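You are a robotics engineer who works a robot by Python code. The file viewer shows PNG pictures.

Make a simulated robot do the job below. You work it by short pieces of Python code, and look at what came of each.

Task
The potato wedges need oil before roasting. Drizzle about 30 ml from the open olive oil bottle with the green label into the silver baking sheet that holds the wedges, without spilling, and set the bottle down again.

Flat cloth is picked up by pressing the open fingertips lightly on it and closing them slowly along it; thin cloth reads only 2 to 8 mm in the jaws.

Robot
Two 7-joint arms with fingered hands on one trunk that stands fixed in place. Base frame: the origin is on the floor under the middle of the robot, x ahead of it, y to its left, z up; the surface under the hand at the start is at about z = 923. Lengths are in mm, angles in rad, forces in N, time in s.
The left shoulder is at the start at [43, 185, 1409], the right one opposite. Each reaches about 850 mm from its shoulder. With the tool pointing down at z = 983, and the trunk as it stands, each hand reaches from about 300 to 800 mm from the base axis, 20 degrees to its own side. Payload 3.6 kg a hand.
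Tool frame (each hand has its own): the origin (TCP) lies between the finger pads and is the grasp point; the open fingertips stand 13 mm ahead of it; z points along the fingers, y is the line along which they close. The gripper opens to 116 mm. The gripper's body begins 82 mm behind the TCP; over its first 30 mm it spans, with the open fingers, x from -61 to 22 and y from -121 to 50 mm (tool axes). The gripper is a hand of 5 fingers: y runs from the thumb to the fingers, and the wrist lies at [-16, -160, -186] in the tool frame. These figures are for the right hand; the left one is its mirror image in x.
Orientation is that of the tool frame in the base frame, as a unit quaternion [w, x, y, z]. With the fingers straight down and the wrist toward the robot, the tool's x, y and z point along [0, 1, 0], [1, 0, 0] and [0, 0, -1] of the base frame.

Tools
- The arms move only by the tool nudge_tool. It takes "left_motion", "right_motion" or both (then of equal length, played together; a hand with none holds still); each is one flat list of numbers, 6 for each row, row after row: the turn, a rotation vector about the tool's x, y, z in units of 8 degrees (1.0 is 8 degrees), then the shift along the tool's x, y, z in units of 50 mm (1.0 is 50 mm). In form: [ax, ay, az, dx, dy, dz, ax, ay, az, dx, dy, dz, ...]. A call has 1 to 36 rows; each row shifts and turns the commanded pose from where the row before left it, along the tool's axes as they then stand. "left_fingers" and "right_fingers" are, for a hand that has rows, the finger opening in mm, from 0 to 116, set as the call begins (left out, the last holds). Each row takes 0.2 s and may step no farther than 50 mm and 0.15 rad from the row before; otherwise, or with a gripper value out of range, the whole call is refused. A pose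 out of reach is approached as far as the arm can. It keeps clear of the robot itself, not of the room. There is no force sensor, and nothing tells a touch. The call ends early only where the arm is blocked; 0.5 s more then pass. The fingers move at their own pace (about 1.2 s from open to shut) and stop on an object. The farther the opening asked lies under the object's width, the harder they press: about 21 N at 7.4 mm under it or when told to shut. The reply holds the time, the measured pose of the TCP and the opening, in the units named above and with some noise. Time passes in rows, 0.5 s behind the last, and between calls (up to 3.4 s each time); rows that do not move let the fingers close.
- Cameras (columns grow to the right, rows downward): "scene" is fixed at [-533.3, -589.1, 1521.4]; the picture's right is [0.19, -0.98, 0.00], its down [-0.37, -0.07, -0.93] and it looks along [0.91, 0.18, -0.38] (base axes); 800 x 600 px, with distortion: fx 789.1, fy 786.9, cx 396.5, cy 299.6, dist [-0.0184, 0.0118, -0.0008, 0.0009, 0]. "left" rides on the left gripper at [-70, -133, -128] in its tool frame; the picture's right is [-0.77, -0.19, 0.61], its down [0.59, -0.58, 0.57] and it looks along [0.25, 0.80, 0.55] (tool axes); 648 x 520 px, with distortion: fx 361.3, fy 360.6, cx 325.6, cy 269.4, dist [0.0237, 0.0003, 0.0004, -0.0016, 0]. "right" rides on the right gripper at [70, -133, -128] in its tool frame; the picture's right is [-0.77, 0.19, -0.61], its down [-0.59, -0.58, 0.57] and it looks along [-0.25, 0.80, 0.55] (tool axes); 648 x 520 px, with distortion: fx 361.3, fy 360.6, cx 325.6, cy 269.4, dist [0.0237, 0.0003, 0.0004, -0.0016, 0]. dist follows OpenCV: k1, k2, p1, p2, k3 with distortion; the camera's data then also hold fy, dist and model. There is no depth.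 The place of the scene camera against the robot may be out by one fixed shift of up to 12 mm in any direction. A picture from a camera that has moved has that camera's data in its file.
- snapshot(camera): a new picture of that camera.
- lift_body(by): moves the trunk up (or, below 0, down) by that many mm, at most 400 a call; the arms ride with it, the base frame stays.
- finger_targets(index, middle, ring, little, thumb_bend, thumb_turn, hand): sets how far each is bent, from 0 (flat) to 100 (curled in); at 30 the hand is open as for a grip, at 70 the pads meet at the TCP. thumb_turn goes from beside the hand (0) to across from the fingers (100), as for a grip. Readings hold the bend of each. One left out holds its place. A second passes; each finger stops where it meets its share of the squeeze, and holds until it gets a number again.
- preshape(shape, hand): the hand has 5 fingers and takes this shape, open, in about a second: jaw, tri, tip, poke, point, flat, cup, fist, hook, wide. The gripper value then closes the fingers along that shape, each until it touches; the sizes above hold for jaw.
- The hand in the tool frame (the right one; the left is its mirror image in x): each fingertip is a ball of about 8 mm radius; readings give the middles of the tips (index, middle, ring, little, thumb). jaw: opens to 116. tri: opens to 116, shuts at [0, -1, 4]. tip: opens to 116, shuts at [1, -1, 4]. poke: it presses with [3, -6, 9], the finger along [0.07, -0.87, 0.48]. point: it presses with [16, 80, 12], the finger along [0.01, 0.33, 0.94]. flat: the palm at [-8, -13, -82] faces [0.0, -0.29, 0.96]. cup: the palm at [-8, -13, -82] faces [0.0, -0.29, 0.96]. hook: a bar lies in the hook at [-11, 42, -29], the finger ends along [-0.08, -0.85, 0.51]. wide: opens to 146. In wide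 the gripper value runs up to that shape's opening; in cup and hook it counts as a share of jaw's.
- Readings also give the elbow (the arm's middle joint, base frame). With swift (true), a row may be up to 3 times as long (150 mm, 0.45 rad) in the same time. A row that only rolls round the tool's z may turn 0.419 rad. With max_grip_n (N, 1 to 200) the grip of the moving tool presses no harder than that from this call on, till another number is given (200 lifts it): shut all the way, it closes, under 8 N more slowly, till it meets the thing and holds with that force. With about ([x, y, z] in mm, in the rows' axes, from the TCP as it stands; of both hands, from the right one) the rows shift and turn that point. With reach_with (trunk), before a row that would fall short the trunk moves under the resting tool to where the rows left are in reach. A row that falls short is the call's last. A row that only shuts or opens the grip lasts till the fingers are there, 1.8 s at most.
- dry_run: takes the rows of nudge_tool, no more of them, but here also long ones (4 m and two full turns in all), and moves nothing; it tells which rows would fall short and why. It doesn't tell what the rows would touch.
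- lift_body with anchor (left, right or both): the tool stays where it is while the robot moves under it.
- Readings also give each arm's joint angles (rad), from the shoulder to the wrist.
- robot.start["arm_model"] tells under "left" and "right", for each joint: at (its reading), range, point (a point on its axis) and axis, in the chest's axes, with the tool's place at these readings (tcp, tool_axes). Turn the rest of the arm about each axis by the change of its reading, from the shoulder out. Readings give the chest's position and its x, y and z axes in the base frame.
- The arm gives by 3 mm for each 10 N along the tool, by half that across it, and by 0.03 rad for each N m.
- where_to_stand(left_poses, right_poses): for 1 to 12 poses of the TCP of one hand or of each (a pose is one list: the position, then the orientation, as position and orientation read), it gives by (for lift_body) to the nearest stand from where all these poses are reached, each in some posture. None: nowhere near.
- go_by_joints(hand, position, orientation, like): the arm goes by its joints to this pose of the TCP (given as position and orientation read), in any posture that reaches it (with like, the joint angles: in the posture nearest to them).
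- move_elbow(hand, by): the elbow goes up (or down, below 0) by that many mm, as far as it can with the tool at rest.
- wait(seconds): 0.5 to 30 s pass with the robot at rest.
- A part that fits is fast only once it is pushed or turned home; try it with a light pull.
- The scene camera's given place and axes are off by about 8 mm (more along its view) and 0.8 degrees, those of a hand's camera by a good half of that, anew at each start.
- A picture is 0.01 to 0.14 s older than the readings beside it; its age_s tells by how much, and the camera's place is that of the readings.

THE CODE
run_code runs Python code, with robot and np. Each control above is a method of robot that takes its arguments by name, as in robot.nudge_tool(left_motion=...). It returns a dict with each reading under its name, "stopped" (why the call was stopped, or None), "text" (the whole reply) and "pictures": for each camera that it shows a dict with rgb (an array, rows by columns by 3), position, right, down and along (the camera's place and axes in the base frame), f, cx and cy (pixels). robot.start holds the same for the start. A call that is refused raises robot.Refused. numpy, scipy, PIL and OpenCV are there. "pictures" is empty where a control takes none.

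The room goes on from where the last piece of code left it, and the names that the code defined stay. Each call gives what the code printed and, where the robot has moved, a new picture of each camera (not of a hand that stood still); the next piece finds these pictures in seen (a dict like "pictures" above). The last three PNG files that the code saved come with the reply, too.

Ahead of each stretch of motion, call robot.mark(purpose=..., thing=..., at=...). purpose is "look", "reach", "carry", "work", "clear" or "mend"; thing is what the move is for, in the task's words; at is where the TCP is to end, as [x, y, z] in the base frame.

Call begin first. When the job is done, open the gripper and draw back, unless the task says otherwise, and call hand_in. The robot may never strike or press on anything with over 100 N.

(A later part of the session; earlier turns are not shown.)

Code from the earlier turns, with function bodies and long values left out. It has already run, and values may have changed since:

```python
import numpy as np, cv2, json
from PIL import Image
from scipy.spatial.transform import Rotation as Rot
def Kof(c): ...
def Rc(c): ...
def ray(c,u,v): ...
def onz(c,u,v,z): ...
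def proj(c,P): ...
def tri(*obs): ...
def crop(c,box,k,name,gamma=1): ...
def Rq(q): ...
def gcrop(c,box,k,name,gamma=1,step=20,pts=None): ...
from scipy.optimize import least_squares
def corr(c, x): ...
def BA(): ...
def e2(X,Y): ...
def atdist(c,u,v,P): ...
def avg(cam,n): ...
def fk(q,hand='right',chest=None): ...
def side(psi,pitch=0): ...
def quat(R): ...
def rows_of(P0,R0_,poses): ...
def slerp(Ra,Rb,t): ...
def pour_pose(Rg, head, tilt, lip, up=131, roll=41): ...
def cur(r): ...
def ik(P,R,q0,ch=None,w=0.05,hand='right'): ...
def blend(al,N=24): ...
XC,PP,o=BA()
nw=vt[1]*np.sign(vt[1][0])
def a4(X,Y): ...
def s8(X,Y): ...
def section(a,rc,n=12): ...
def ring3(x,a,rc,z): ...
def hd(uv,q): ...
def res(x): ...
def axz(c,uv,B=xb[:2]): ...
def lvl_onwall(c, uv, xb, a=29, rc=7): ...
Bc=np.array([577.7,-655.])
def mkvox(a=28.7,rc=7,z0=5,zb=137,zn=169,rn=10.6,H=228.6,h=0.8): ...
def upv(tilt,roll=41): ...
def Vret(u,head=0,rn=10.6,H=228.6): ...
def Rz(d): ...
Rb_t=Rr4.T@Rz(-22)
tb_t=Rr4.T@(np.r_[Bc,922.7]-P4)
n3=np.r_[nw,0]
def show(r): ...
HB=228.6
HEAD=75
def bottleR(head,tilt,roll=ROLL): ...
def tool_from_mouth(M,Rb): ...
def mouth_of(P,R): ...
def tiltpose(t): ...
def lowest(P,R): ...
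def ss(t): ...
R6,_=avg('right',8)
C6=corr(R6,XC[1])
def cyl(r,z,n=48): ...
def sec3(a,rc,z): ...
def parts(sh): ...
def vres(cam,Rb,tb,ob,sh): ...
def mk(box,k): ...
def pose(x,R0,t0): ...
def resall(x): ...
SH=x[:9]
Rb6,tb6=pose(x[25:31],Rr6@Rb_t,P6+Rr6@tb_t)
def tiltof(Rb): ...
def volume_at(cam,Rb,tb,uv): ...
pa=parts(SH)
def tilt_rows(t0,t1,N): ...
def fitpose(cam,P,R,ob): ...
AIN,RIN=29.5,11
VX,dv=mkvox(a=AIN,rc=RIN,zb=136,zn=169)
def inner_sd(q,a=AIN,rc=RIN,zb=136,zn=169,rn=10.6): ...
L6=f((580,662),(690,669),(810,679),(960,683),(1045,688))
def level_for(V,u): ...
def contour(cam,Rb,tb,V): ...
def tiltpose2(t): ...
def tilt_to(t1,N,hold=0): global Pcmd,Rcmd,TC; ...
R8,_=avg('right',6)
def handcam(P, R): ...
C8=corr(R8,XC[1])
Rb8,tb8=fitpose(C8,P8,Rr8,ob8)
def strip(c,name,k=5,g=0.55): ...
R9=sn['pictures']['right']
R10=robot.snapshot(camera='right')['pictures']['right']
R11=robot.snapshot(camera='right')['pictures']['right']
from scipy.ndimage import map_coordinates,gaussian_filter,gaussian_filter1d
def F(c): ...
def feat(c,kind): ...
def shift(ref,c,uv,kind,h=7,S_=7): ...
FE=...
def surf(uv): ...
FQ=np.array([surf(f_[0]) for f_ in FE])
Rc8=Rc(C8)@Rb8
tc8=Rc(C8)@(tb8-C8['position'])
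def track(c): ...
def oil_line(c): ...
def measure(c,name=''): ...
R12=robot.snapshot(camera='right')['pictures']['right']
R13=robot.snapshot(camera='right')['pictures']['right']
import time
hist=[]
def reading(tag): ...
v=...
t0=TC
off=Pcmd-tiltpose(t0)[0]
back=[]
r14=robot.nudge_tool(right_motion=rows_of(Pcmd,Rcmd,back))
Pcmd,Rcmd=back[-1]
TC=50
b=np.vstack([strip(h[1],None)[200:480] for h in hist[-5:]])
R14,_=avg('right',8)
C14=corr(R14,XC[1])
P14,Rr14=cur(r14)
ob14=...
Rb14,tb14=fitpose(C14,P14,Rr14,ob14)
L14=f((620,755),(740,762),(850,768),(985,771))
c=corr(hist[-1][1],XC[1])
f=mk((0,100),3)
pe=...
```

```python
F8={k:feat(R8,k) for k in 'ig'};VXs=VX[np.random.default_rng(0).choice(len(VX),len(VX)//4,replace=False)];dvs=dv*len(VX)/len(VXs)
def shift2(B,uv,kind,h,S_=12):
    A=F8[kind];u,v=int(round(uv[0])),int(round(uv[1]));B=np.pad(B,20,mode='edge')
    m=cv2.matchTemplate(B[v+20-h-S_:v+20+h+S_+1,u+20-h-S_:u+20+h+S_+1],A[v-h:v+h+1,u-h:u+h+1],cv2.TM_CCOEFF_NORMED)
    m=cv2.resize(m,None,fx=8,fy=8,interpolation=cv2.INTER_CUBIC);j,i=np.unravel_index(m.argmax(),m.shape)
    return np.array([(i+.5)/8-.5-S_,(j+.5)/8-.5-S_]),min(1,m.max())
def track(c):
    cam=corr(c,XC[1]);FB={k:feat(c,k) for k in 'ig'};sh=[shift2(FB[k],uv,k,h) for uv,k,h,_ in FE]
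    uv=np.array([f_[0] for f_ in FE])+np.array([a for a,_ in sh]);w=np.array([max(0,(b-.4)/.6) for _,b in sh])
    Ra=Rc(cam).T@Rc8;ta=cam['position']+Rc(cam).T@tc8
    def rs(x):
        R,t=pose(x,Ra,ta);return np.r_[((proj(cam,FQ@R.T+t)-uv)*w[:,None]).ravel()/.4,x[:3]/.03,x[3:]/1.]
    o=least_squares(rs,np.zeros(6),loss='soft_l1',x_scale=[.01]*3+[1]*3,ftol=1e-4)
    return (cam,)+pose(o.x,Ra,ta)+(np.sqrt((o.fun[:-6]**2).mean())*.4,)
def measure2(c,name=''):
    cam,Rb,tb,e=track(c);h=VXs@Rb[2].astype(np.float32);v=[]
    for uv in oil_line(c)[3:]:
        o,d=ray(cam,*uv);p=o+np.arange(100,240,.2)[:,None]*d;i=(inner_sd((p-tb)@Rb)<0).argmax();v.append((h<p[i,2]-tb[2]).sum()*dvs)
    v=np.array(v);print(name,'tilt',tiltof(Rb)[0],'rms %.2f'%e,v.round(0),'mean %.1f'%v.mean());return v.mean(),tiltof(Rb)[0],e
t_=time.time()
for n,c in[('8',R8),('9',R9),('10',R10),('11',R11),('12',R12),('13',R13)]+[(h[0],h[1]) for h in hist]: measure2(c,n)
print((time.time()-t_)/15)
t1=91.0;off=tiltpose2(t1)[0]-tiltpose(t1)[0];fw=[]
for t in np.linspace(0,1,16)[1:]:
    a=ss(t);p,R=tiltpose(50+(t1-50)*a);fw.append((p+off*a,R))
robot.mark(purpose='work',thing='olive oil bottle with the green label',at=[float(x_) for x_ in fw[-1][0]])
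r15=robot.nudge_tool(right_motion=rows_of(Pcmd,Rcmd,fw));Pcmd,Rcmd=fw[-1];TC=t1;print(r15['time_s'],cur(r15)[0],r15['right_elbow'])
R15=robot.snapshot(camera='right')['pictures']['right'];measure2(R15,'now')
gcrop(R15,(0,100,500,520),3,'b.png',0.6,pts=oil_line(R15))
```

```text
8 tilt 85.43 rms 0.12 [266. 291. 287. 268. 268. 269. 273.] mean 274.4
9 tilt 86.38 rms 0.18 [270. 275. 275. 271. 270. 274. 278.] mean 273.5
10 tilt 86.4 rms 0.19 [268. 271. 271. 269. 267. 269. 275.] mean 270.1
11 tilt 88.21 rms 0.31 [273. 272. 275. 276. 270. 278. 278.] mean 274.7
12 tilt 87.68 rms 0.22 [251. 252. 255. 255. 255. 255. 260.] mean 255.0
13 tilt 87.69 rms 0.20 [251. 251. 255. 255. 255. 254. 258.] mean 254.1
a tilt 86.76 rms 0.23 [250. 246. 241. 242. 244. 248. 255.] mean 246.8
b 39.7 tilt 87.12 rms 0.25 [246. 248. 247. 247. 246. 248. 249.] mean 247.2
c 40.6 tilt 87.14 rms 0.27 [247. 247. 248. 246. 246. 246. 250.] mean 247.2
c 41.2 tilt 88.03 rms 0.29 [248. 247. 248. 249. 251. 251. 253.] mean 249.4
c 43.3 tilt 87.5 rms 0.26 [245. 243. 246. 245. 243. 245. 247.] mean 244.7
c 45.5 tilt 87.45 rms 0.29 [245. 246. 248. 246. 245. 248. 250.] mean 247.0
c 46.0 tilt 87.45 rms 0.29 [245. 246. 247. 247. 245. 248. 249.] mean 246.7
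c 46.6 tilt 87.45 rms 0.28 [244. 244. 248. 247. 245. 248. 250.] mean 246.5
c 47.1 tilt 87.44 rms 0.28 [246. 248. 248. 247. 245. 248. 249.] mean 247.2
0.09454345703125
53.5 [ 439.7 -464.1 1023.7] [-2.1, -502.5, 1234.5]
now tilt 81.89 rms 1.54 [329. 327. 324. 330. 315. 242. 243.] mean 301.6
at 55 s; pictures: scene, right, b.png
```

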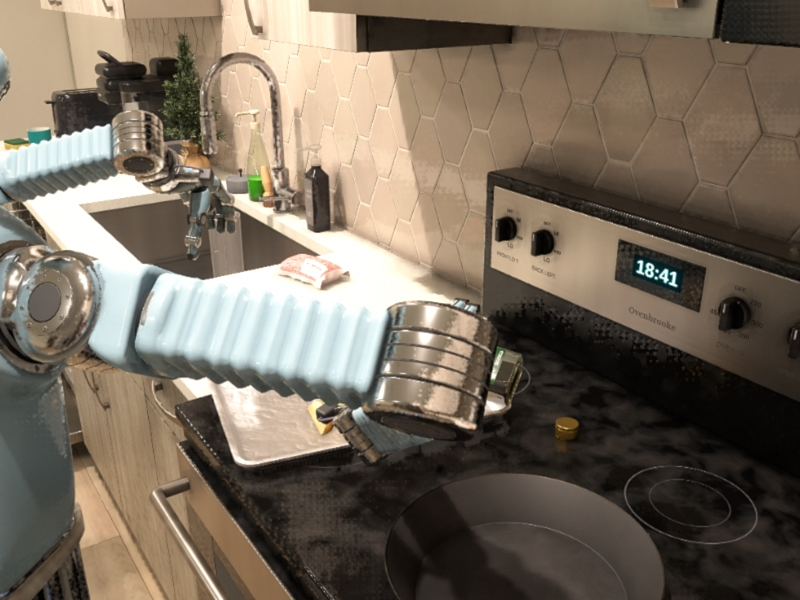

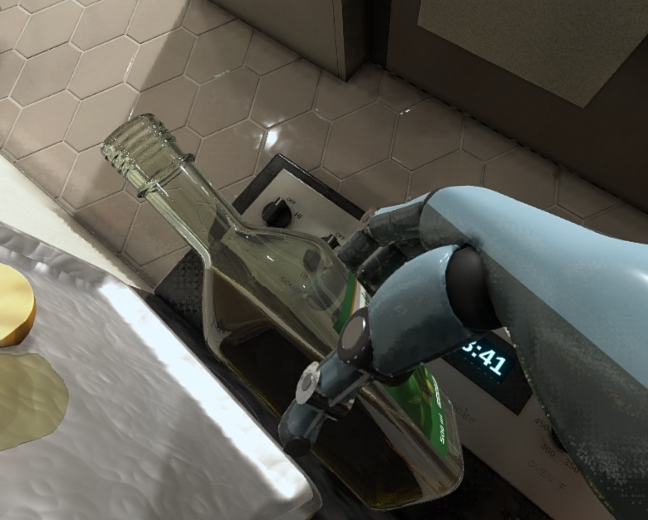

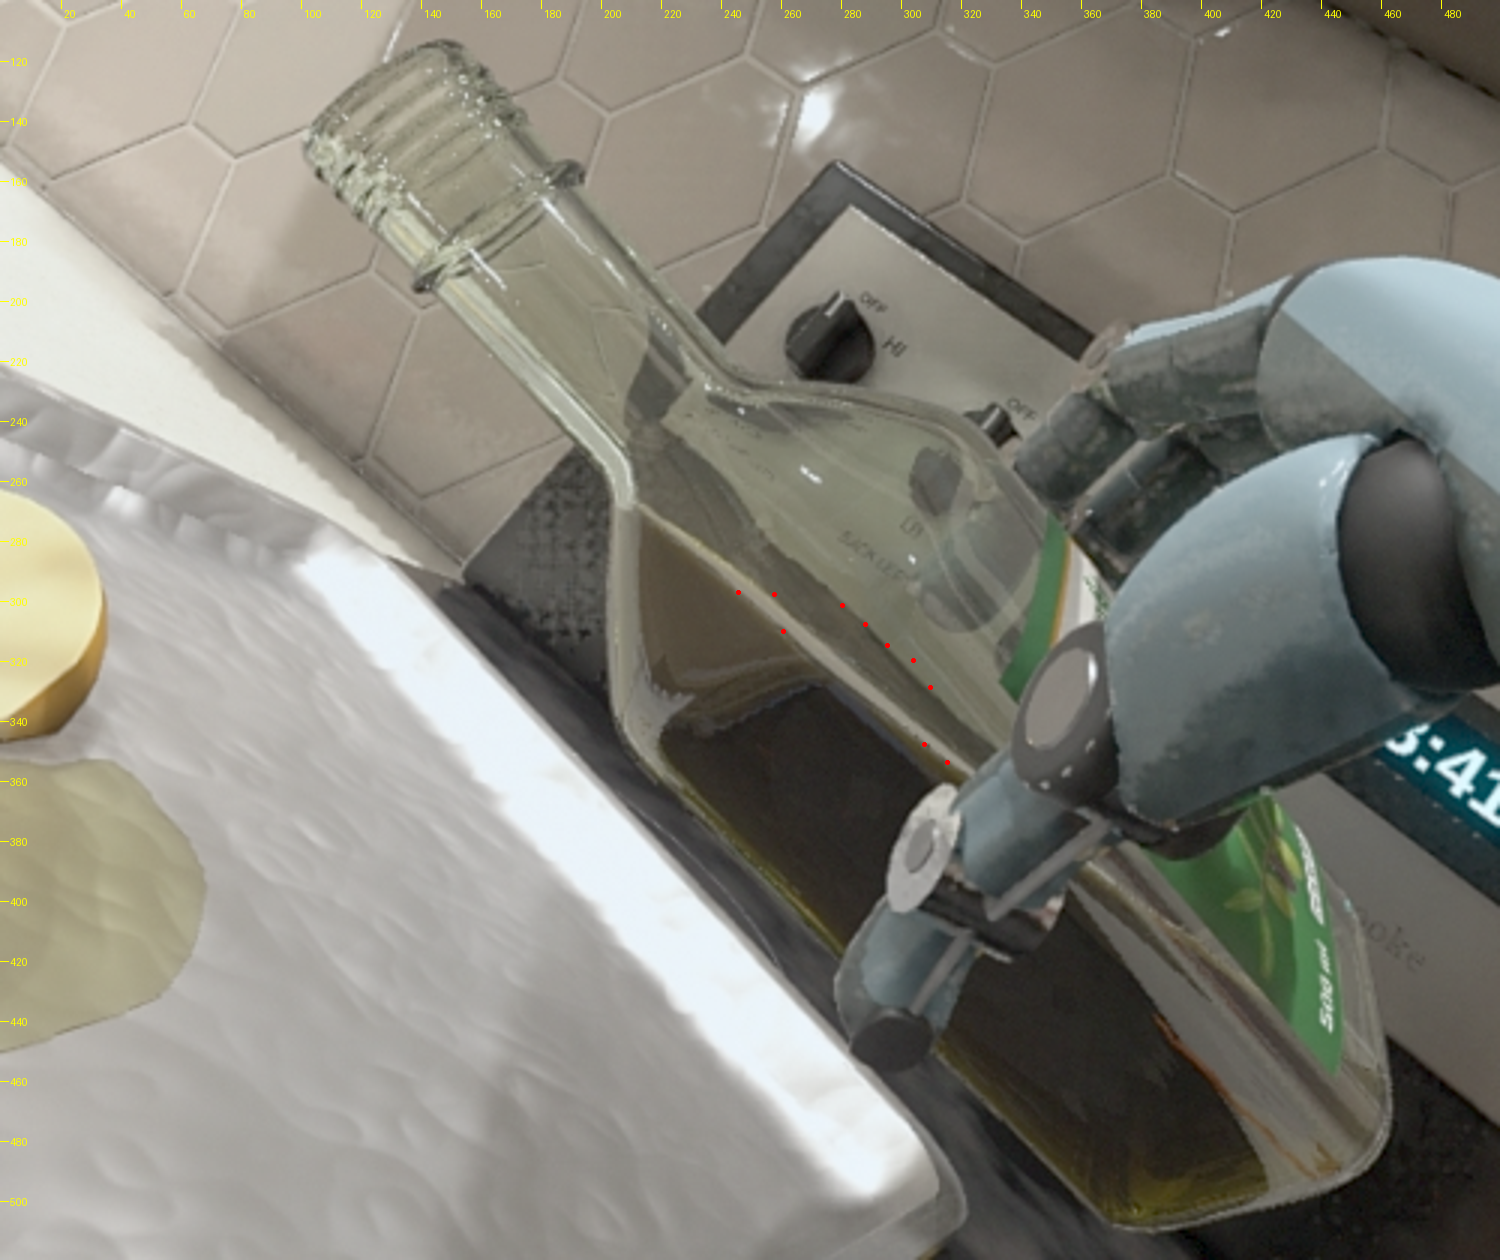

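```python
R15b,_=avg('right',4);print('moved since',shift(R15,R15b,(145,195),'i'),shift(R15,R15b,(440,452),'g'))
C15=corr(R15,XC[1]);P15,Rr15=cur(r15)
f=mk((0,100),3)
ob15=dict(ring=f((417,291),(583,168)),UL=f((1000,684))[0],UR=f((1051,512))[0],LL=f((1338,1077))[0],
 body=f((650,789),(740,871),(820,942),(960,1075),(1040,1160),(1110,1223),(1155,1233),(1240,1216),(1330,1189),(1378,1160),(1392,1110),(1381,1000),(1358,910),(990,437),(1010,462)),
 neck=f((470,333),(530,395),(585,455),(610,216),(660,280),(710,342)),mouth=f((440,39),(303,140),(360,70)))
def fitpose(cam,P,R,ob):
    def rs(x): return np.r_[vres(cam,*pose(x,R@Rb_t,P+R@tb_t),ob,SH),x[:3]/.2,x[3:]/4]
    o=least_squares(rs,np.zeros(6),loss='soft_l1',x_scale=[.01]*3+[1]*3);Rb,tb=pose(o.x,R@Rb_t,P+R@tb_t)
    print('slip (tool axes)',np.degrees(R.T@o.x[:3]),R.T@o.x[3:],'rms',np.sqrt((o.fun**2).mean()).round(2),'tilt',tiltof(Rb),'hand',tiltof(R@Rb_t),'mouth',tb+Rb[:,2]*HB)
    return Rb,tb
Rb15,tb15=fitpose(C15,P15,Rr15,ob15)
print('lowest',(pa['body']@Rb15.T+tb15)[:,2].min())
print('tips in bottle frame',(np.array([P15+Rr15@np.array(t) for t in r15['right_fingertips']])-tb15)@Rb15)
gcrop(R15,(60,100,500,520),3,'a.png',0.55,pts=np.r_[proj(C15,np.vstack(list(pa.values()))@Rb15.T+tb15)])
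gcrop(R15b,(180,230,350,390),8,'b.png',0.6,step=10,pts=contour(C15,Rb15,tb15,247))
```

```text
moved since (array([0., 0.]), np.float32(0.99126583)) (array([0., 0.]), np.float32(0.9989887))
slip (tool axes) [5.1 9.5 3.6] [ 0.4 -1.7 -1.4] rms 0.97 tilt (np.float64(81.29), np.float64(37.1)) hand (np.float64(91.02), np.float64(41.8)) mouth [ 468.3 -334.8 1039.3]
lowest 965.7574313243629
tips in bottle frame [[ -0.4 -39.5 105.4]
 [ -4.9 -40.3  85.8]
 [-13.6 -41.   72.3]
 [-34.9 -37.7  58.9]
 [  4.7  45.1  91. ]]
at 55 s; pictures: a.png, b.png
```

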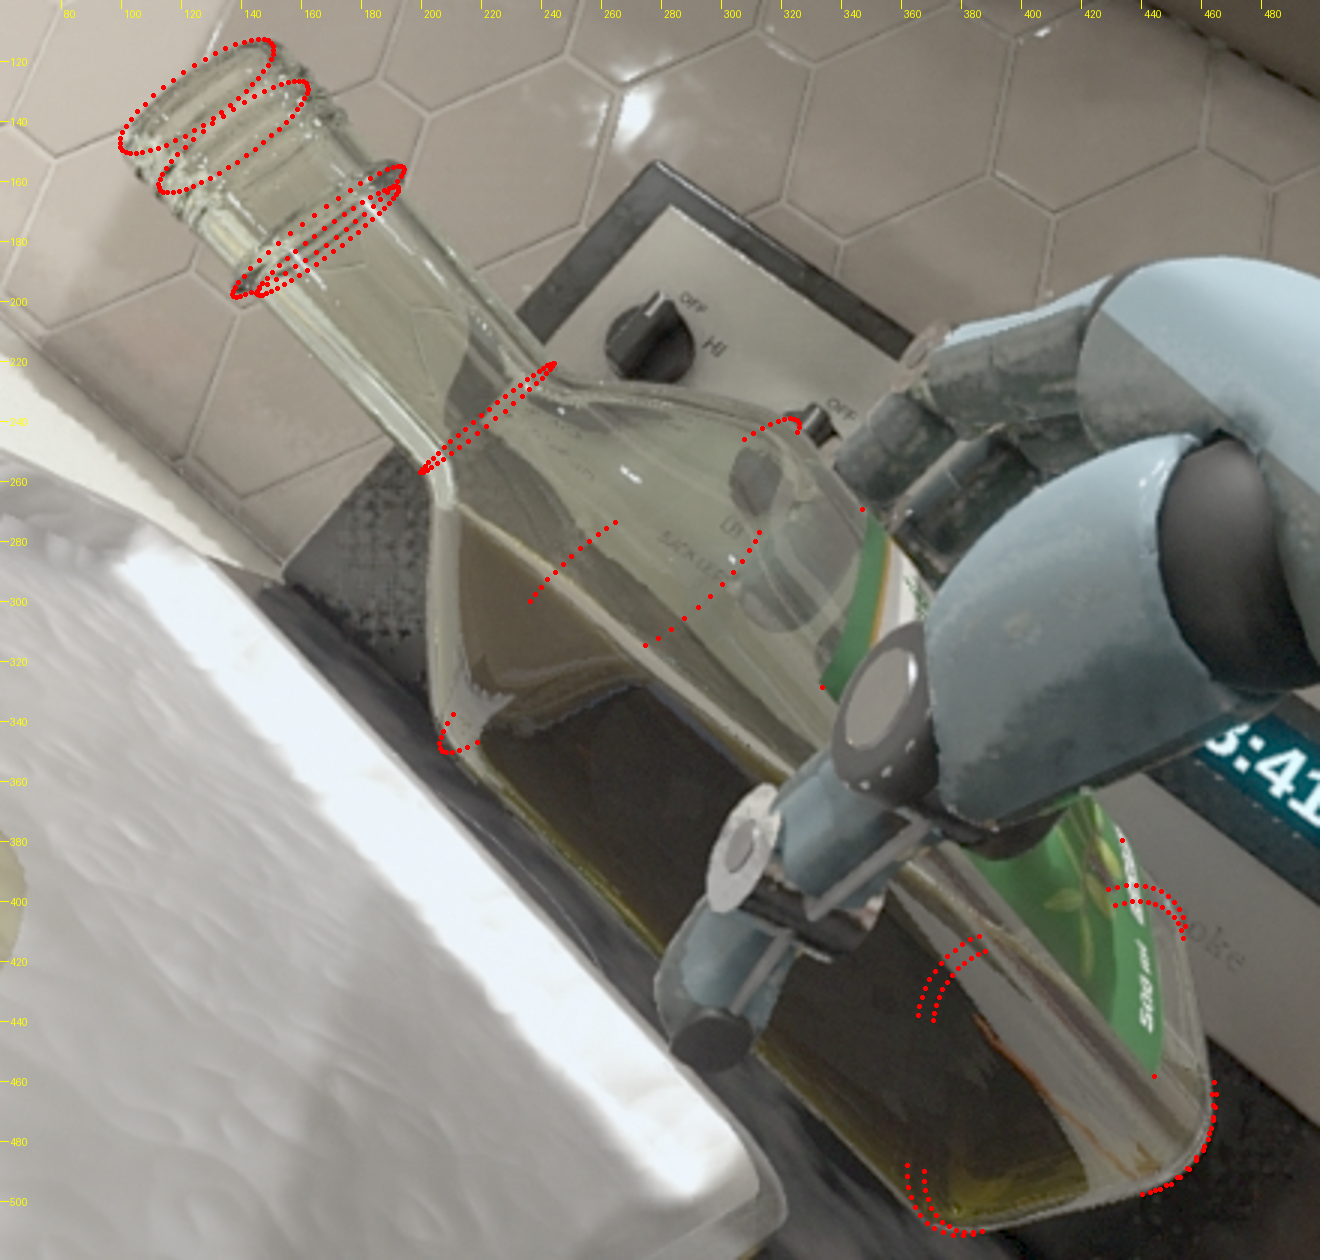

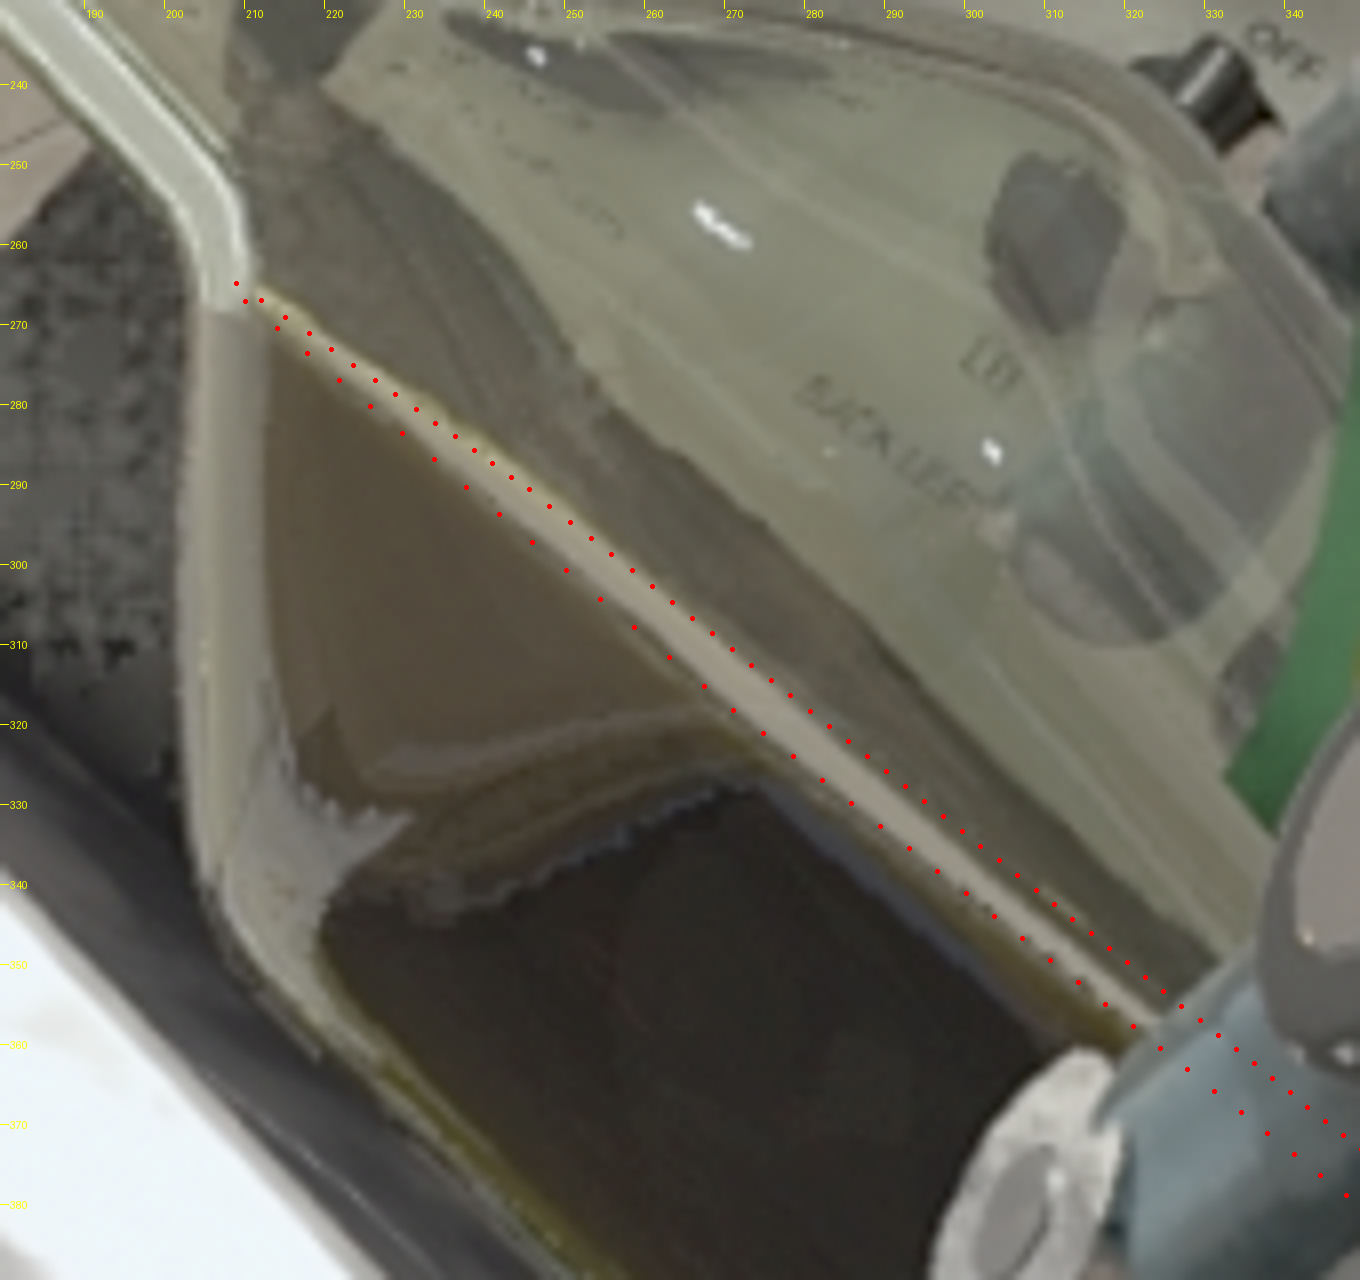

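```python
REF_old=(R8,C8,Rb8,tb8,FE,FQ,Rc8,tc8,F8)
uvn=proj(C15,FQ@Rb15.T+tb15)+(np.array([f_[0] for f_ in FE])-proj(C8,FQ@Rb8.T+tb8))
FE=[((float(u),float(min(v,506))),k,h,None) for (u,v),(_,k,h,_n) in zip(uvn,FE)]
C8,Rb8,tb8=C15,Rb15,tb15;FQ=np.array([surf(f_[0]) for f_ in FE])
Rc8=Rc(C15)@Rb15;tc8=Rc(C15)@(tb15-C15['position']);F8={k:feat(R15b,k) for k in 'ig'}
def oil_line2(c,cam,Rb,tb,V=245):
    a=F(c);ch=gaussian_filter((a[...,0]-a[...,2])/(a[...,0]+a[...,2]+10),.7);out=[]
    u=Rb[2];h=VXs@u.astype(np.float32);k=int(V/dvs);lv=float(np.partition(h,k)[k]);pp_=[]
    for z in (140,112):
        p=sec3(AIN,RIN,z);p=np.vstack([np.linspace(p[i],p[(i+1)%48],20) for i in range(48)]);p=p[p[:,1]-p[:,0]>0];pp_.append(p[np.abs(p@u-lv).argmin()])
    A,B=proj(cam,np.array(pp_)@Rb.T+tb);e=(B-A)/np.linalg.norm(B-A);n=np.array([-e[1],e[0]]);dd=np.arange(-11,10,.1)
    for t in np.linspace(0.1,1,7):
        c0=A+(B-A)*t
        pr=np.mean([map_coordinates(ch,((c0+e*k)[None]+dd[:,None]*n)[:,::-1].T,order=1) for k in np.arange(-5,5.1)],0)
        lo=np.median(pr[:30]);hi=np.percentile(pr,88);out.append(c0+dd[np.argmax(pr>(lo+hi)/2)]*n)
    return out
def measure3(c,name=''):
    global LL_
    cam,Rb,tb,e=track(c);h=VXs@Rb[2].astype(np.float32);v=[];LL_=oil_line2(c,cam,Rb,tb)
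    for uv in LL_:
        o,d=ray(cam,*uv);p=o+np.arange(100,240,.2)[:,None]*d;i=(inner_sd((p-tb)@Rb)<0).argmax();v.append((h<p[i,2]-tb[2]).sum()*dvs)
    v=np.array(v);print(name,'tilt',tiltof(Rb)[0],'rms %.2f'%e,v.round(0),'median %.1f'%np.median(v));return np.median(v),tiltof(Rb)[0],e
measure3(R15,'15');measure3(R15b,'15b')
Pb2=Pcmd.copy()
def tiltpose2(t):
    R=bottleR(HEAD,t)@Rb_t.T;p=Pb2.copy();p[2]-=0.3*(t-91);return p,R
print(robot.dry_run(right_motion=rows_of(Pcmd,Rcmd,[tiltpose2(t) for t in(94,97,100)]))['text'].split('\n')[0])
r16=tilt_to(96.7,7)
R16=robot.snapshot(camera='right')['pictures']['right'];measure3(R16,'16')
gcrop(R16,(0,100,500,520),3,'b.png',0.6,pts=LL_)
```

```text
15 tilt 81.27 rms 0.19 [241. 235. 296. 297. 242. 242. 242.] median 241.9
15b tilt 81.31 rms 0.16 [243. 240. 296. 297. 242. 243. 241.] median 242.5
every row is in reach
t 56.4 [ 437.7 -463.4 1021.3] hand tilt (np.float64(96.48), np.float64(41.9)) None [-1.6, -505.2, 1232.8]
16 tilt 87.01 rms 0.52 [245. 242. 238. 239. 240. 243. 251.] median 241.7
at 57 s; pictures: scene, right, b.png
```

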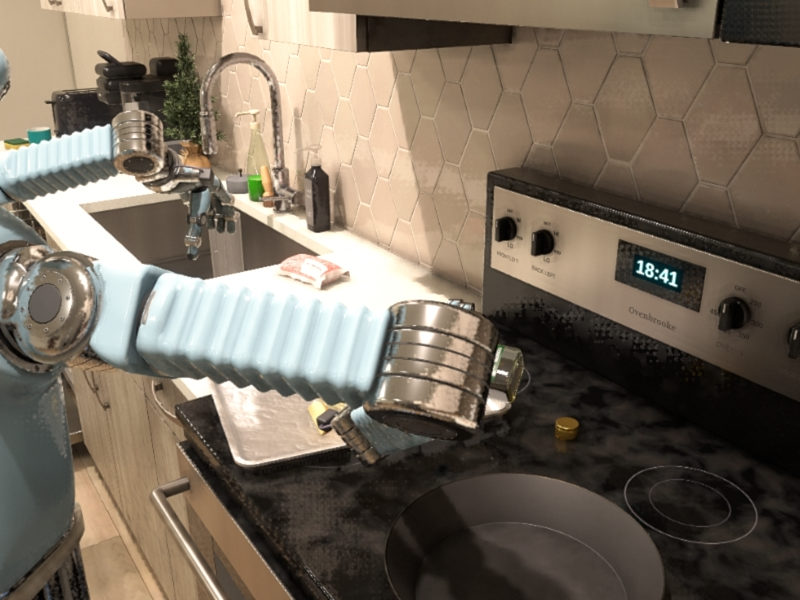

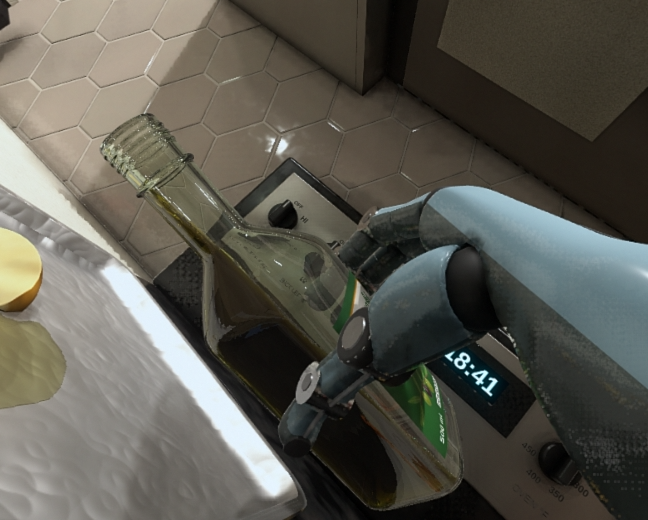

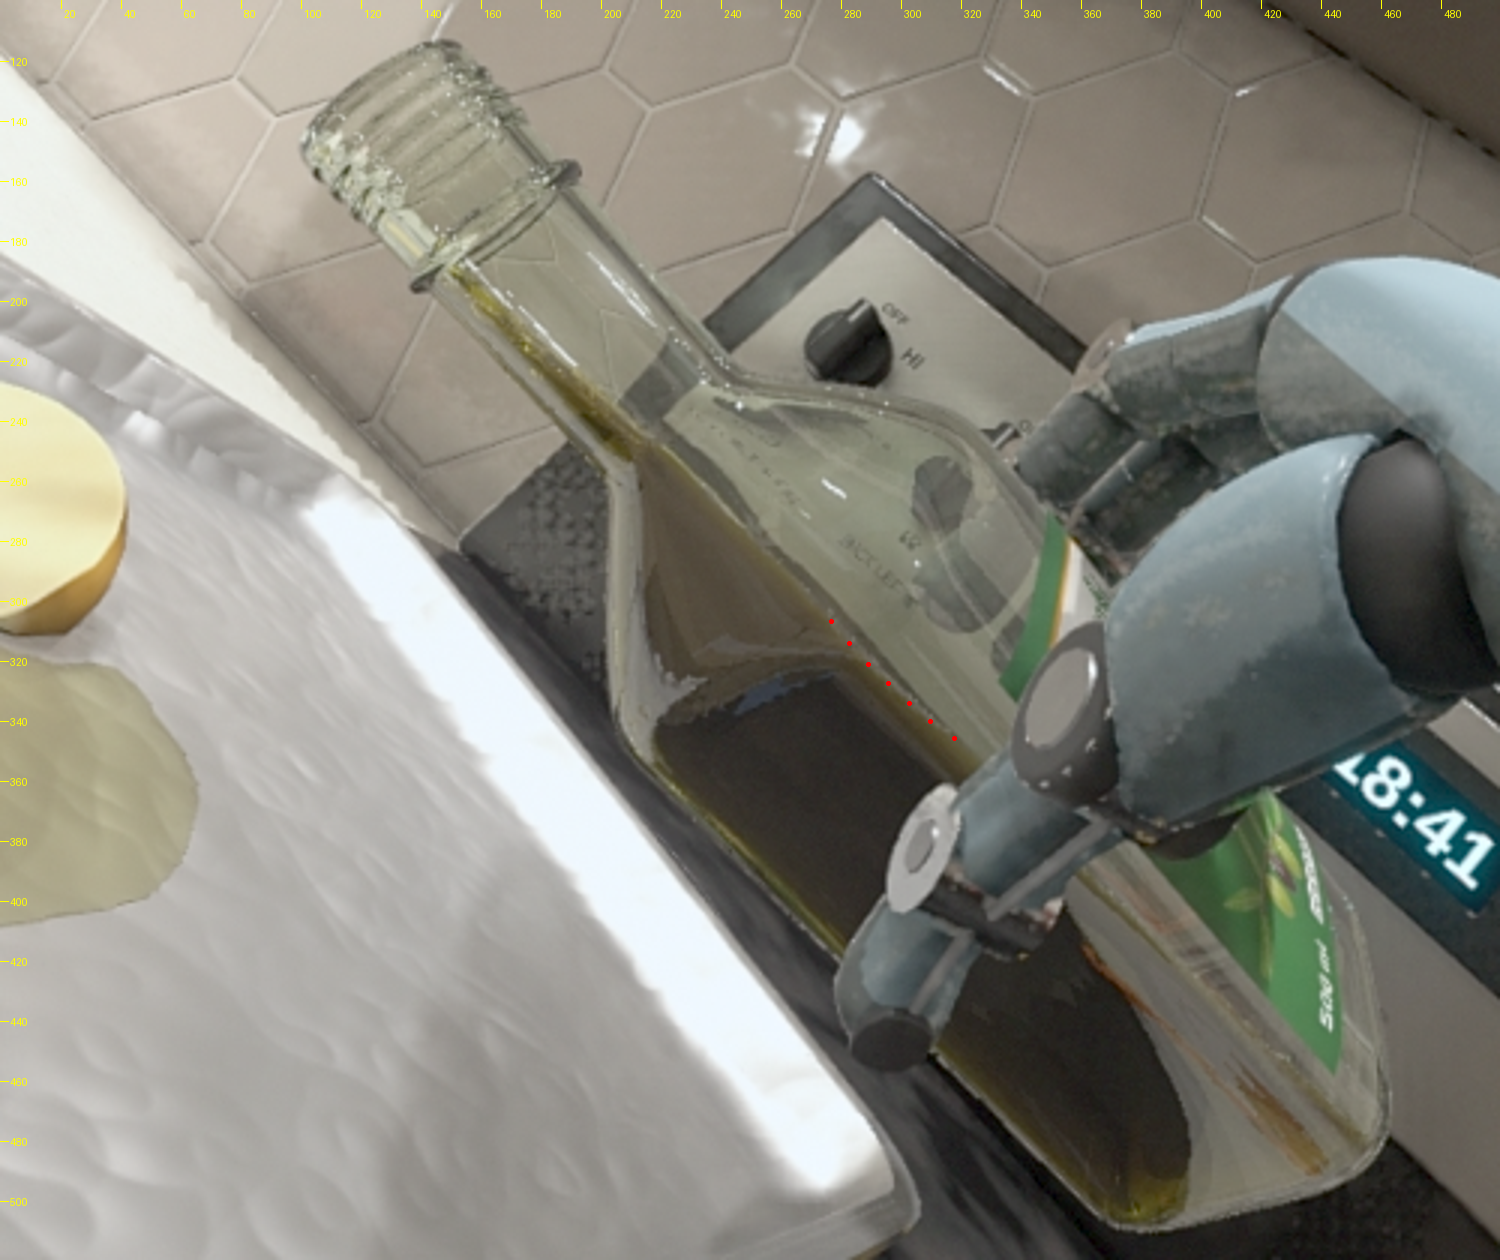

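```python
R16b=robot.snapshot(camera='right')['pictures']['right'];measure3(R16b,'16b');R16c=robot.snapshot(camera='right')['pictures']['right'];measure3(R16c,'16c')
Rbt2=Rr15.T@Rb15;tbt2=Rr15.T@(tb15-P15)
Bset=np.r_[Bc-nw*14,922.7];PSI=-18.
def tool_for(tb,Rb,Rbt=None,tbt=None):
    R=Rb@Rbt.T;return np.array(tb)-R@tbt,R
Ph,Rh=tool_for(Bset+[0,0,32]-n3*14,Rz(PSI),Rbt2,tbt2);print('hover',Ph,'wrist',Ph+Rh@[-16,-160,-186],Rh[:,2].round(2).tolist())
def low2(P,R): return (P+(tbt2+pa['body']@Rbt2.T)@R.T)[:,2].min()
def way_back(P,R,N=33):
    Rb=R@Rbt2;u=Rb[:,2];ax=np.cross([0,0,1],u);th=np.arccos(u[2]);ax/=np.linalg.norm(ax)
    U=Rot.from_rotvec(-ax*th).as_matrix()@Rb;psi0=np.degrees(np.arctan2(U[1,0],U[0,0]));out=[]
    for t in np.linspace(0,1,N+1)[1:]:
        b=(ss(0.08+0.92*t/0.72)-ss(0.08))/(1-ss(0.08));a=ss((t-0.3)/0.7)
        Rn=Rz((PSI-psi0)*a)@Rot.from_rotvec(ax*th*(1-b)).as_matrix()@U@Rbt2.T
        p=P+(Ph-P)*a;p[2]=P[2]+(1088-P[2])*ss(t/0.4)+(Ph[2]-1088)*ss((t-0.72)/0.28)
        out.append((p,Rn))
    return out
wb=way_back(*tiltpose2(98.3));rw=np.array(rows_of(*tiltpose2(98.3),wb)).reshape(-1,6)
print(np.linalg.norm(rw[:,:3],axis=1).max()*np.radians(8),np.linalg.norm(rw[:,3:],axis=1).max()*50)
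for p,R in wb[1::2]: print(p,tiltof(R@Rbt2)[0],'low',round(low2(p,R)),'base',p+R@tbt2,'mouth',p+R@(tbt2+Rbt2[:,2]*HB),'wrist',p+R@[-16,-160,-186])
print(robot.dry_run(right_motion=rows_of(Pcmd,Rcmd,[tiltpose2(98.3)]+wb+[tool_for(Bset,Rz(PSI),Rbt2,tbt2)]))['text'].split('\n')[0])
```

```text
16b tilt 87.03 rms 0.52 [242. 241. 238. 239. 240. 241. 248.] median 240.6
16c tilt 87.04 rms 0.51 [242. 240. 238. 238. 240. 240. 248.] median 240.3
hover [ 552.9 -635.  1050.1] wrist [ 447.6 -413.1 1061.7] [0.89, -0.4, -0.21]
0.0943957484062822 13.321523070537552
[ 439.4 -463.9 1025.5] 84.21 low 972 base [ 421.8 -556.7 1011.3] mouth [ 468.5 -334.1 1034.3] wrist [ 202.4 -405.3 1054.5]
[ 439.4 -463.9 1036. ] 77.62 low 973 base [ 422.3 -554.5 1011. ] mouth [ 468.1 -336.  1060. ] wrist [ 201.7 -408.6 1065.9]
[ 439.4 -463.9 1050.2] 69.31 low 976 base [ 423.2 -550.  1012.1] mouth [ 467.1 -340.7 1092.9] wrist [ 200.8 -412.9 1080.4]
[ 439.4 -463.9 1065.1] 59.78 low 980 base [ 424.8 -542.7 1013.1] mouth [ 465.3 -349.3 1128.1] wrist [ 199.8 -417.8 1095.1]
[ 439.4 -463.9 1078.2] 49.54 low 984 base [ 426.9 -532.4 1012.7] mouth [ 462.6 -362.1 1161. ] wrist [ 198.7 -423.  1107. ]
[ 442.1 -467.9 1086.4] 39.08 low 986 base [ 430.9 -523.3 1009.5] mouth [ 463.9 -383.  1186.9] wrist [ 201.2 -426.1 1113.1]
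[ 448.9 -478.2 1088. ] 28.91 low 984 base [ 438.5 -518.9 1002.2] mouth [ 470.4 -413.1 1202.3] wrist [ 209.8 -425.8 1111.7]
[ 459.  -493.4 1088. ] 19.54 low 984 base [ 450.3 -519.6  996.5] mouth [ 479.1 -448.7 1212. ] wrist [ 224.4 -422.6 1108.3]
[ 471.5 -512.3 1088. ] 11.46 low 986 base [ 466.2 -525.7  993.6] mouth [ 488.  -485.9 1217.6] wrist [ 245.3 -417.5 1104.9]
[ 485.6 -533.4 1088. ] 5.18 low 989 base [ 484.7 -537.7  992.6] mouth [ 496.8 -521.  1220.2] wrist [ 272.3 -411.9 1102. ]
[ 500.2 -555.5 1088. ] 1.2 low 992 base [ 503.4 -554.9  992.5] mouth [ 506.7 -551.4 1221.1] wrist [ 304.4 -407.3 1100.2]
code25:39: RuntimeWarning: invalid value encountered in arccos
  def tiltof(Rb): u=Rb[2];return round(np.degrees(np.arccos(u[2])),2),round(np.degrees(np.arctan2(-u[1],-u[0])),1)
[ 514.7 -577.3 1087.9] nan low 993 base [ 519.4 -575.8  992.5] mouth [ 519.4 -575.8 1221.1] wrist [ 339.8 -404.8 1099.5]
[ 528.  -597.4 1082.4] nan low 987 base [ 532.9 -596.4  987. ] mouth [ 532.9 -596.4 1215.6] wrist [ 375.3 -405.  1094. ]
[ 539.3 -614.4 1071.4] nan low 976 base [ 544.3 -614.   976. ] mouth [ 544.3 -614.  1204.6] wrist [ 407.2 -407.3 1083. ]
[ 547.7 -627.  1059.5] nan low 964 base [ 552.7 -627.   964.1] mouth [ 552.7 -627.  1192.7] wrist [ 431.9 -410.5 1071.1]
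[ 552.3 -634.  1051.3] nan low 956 base [ 557.3 -634.2  955.9] mouth [ 557.3 -634.2 1184.5] wrist [ 445.7 -412.8 1062.9]
every row is in reach
at 57 s; pictures: scene
```

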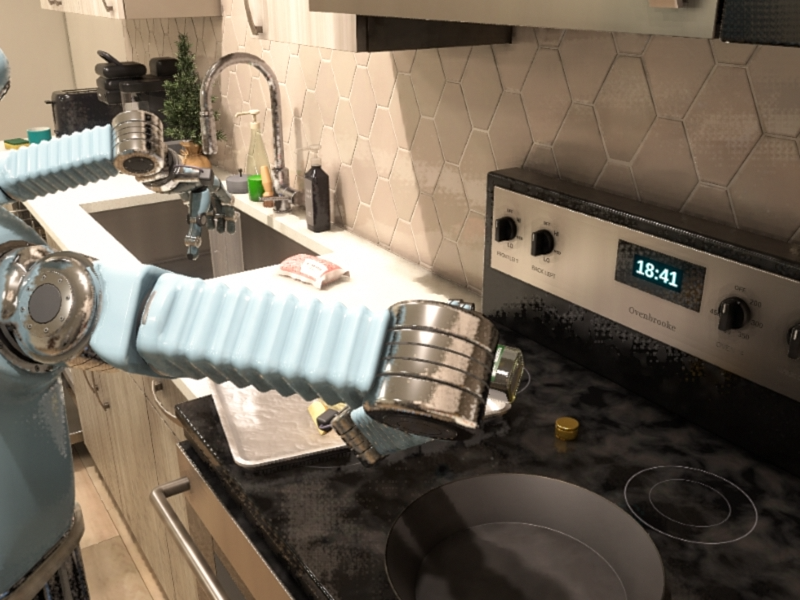

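```python
def tiltof(Rb): u=Rb[2];return round(float(np.degrees(np.arccos(np.clip(u[2],-1,1)))),2),round(float(np.degrees(np.arctan2(-u[1],-u[0]))),1)
V0=240.7;hist2=[];model=0.
robot.mark(purpose='work',thing='olive oil bottle with the green label',at=[float(x_) for x_ in tiltpose2(98.3)[0]])
r=tilt_to(98.3,3,hold=3);tprev=r['time_s']-0.5;bumped=0
try:
    for i in range(9):
        c=robot.snapshot(camera='right')['pictures']['right'];tn=r['time_s']+0.3
        v,tl_,e=measure3(c,'%.1f'%tn);hist2.append(c)
        ex_=max(0,tl_-87.6-model/28.5);model+=2.35*ex_**2*(tn-tprev);tprev=tn
        lev=V0-v+min(2,2*ex_);est=0.6*lev+0.4*model;print('   by level %.1f by flow %.1f'%(lev,model))
        if (est+1.6*ex_**2>=6.6 and (i>0 or model>3)) or e>1.2: break
        if ex_<0.5 and bumped<2: r=tilt_to(TC+0.45,2);bumped+=1
        else: r=robot.wait(seconds=0.5)
finally:
    wb=way_back(Pcmd,Rcmd)
    robot.mark(purpose='carry',thing='olive oil bottle with the green label',at=[float(x_) for x_ in Ph])
    r17=robot.nudge_tool(right_motion=rows_of(Pcmd,Rcmd,wb));Pcmd,Rcmd=wb[-1]
show(r17)
ims=[(h['rgb'][100:440,0:360]/255)**.6 for h in ([R16]+hist2)[-6:]]
while len(ims)<6: ims.append(ims[0]*0)
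Image.fromarray((np.vstack([np.hstack(ims[:3]),np.hstack(ims[3:])])*255).astype(np.uint8)).resize((1800,1133),Image.BICUBIC).save('a.png')
```

```text
t 58.2 [ 438.2 -464.9 1019.9] hand tilt (98.11, 42.0) None [0.9, -504.2, 1234.9]
58.5 tilt 88.76 rms 0.71 [240. 238. 239. 240. 242. 243. 244.] median 240.3
   by level 2.4 by flow 2.5
60.0 tilt 88.93 rms 0.69 [233. 233. 232. 233. 234. 234. 235.] median 233.3
   by level 9.4 by flow 8.0
time_s: 68.0
right_position: [550.2, -635.4, 1048.5]
right_orientation: [0.155, 0.766, -0.134, 0.609]
right_opening: 70.6
right_shape: jaw
right_bend: [49.0, 49.0, 50.0, 53.0, 43.0, 100.0]
right_fingertips: [[8.3, 38.2, 5.1], [-9.9, 38.1, 4.3], [-27.8, 36.7, -0.2], [-44.0, 36.2, -17.5], [-0.3, -47.1, 4.6]]
right_joint angles: [0.361, 0.874, -0.168, 1.431, 2.569, 1.375, -0.295]
right_elbow: [151.2, -419.6, 1056.0]
right joints allow a turn about the tool's z of: [3.316, -6.283]
trunk travel left (down, up): [-436.0, 326.0]
chest position: [17.6, -1.2, 1243.9]
chest axes: [[0.9983, 0.0, -0.0587], [0.0, 1.0, 0.0011], [0.0587, -0.0011, 0.9983]] None
at 68 s; pictures: scene, right, a.png
```

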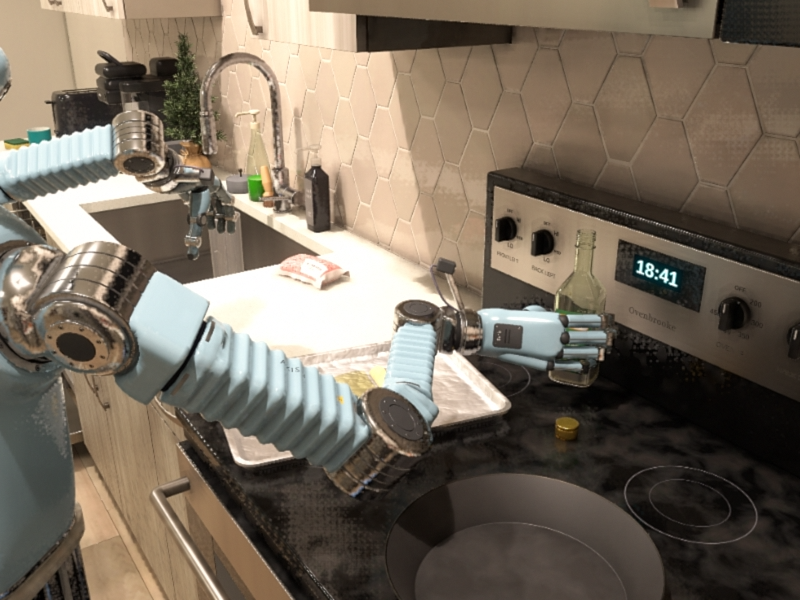

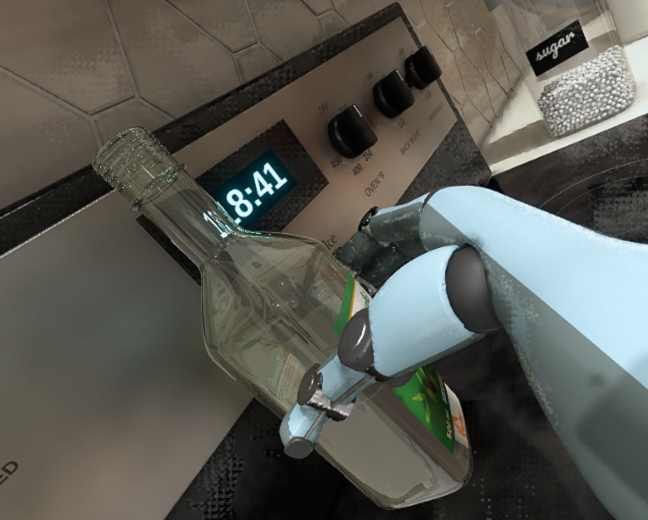

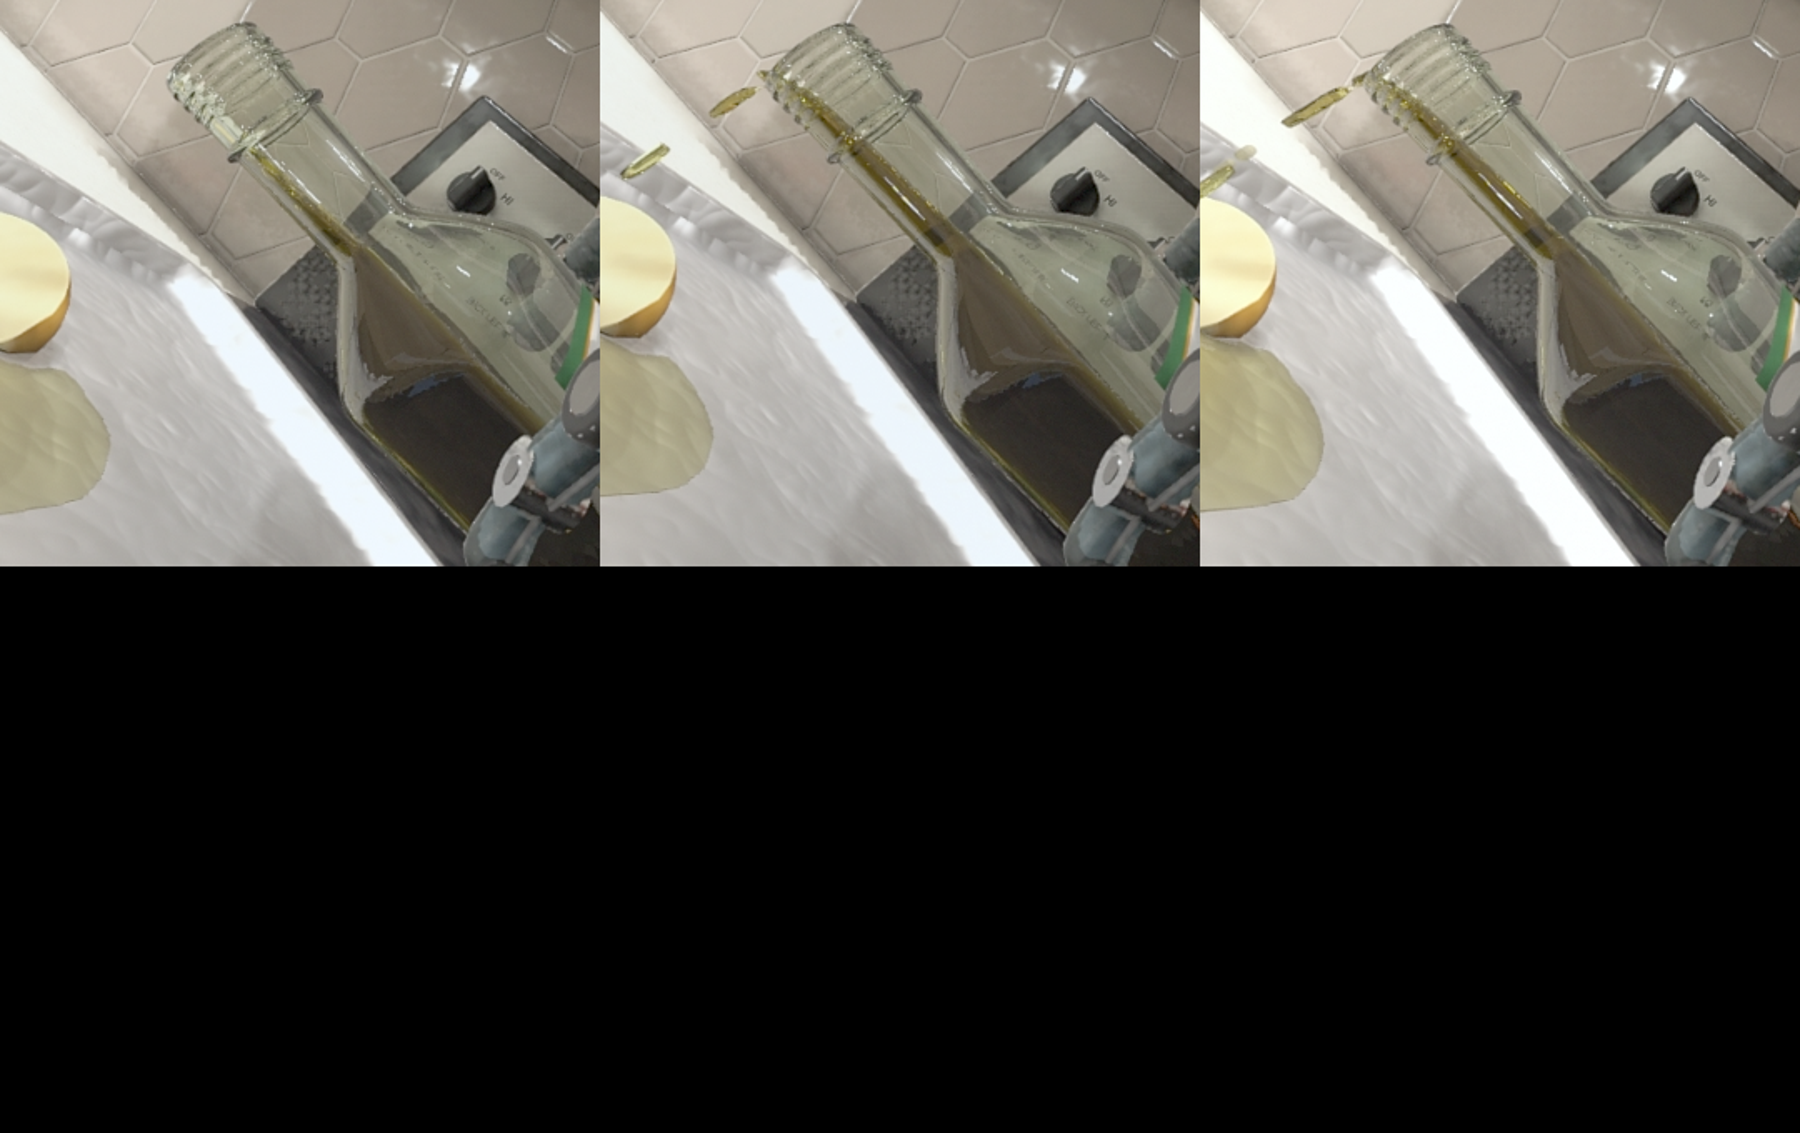

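```python
R17,_=avg('right',6);C17=corr(R17,XC[1]);P17,Rr17=cur(r17);S17,_=avg('scene',4)
gcrop(R17,(60,100,500,520),3,'a.png',0.55)
gcrop(S17,(530,220,630,400),8,'b.png',0.6)
```

```text
at 77 s; pictures: a.png, b.png
```

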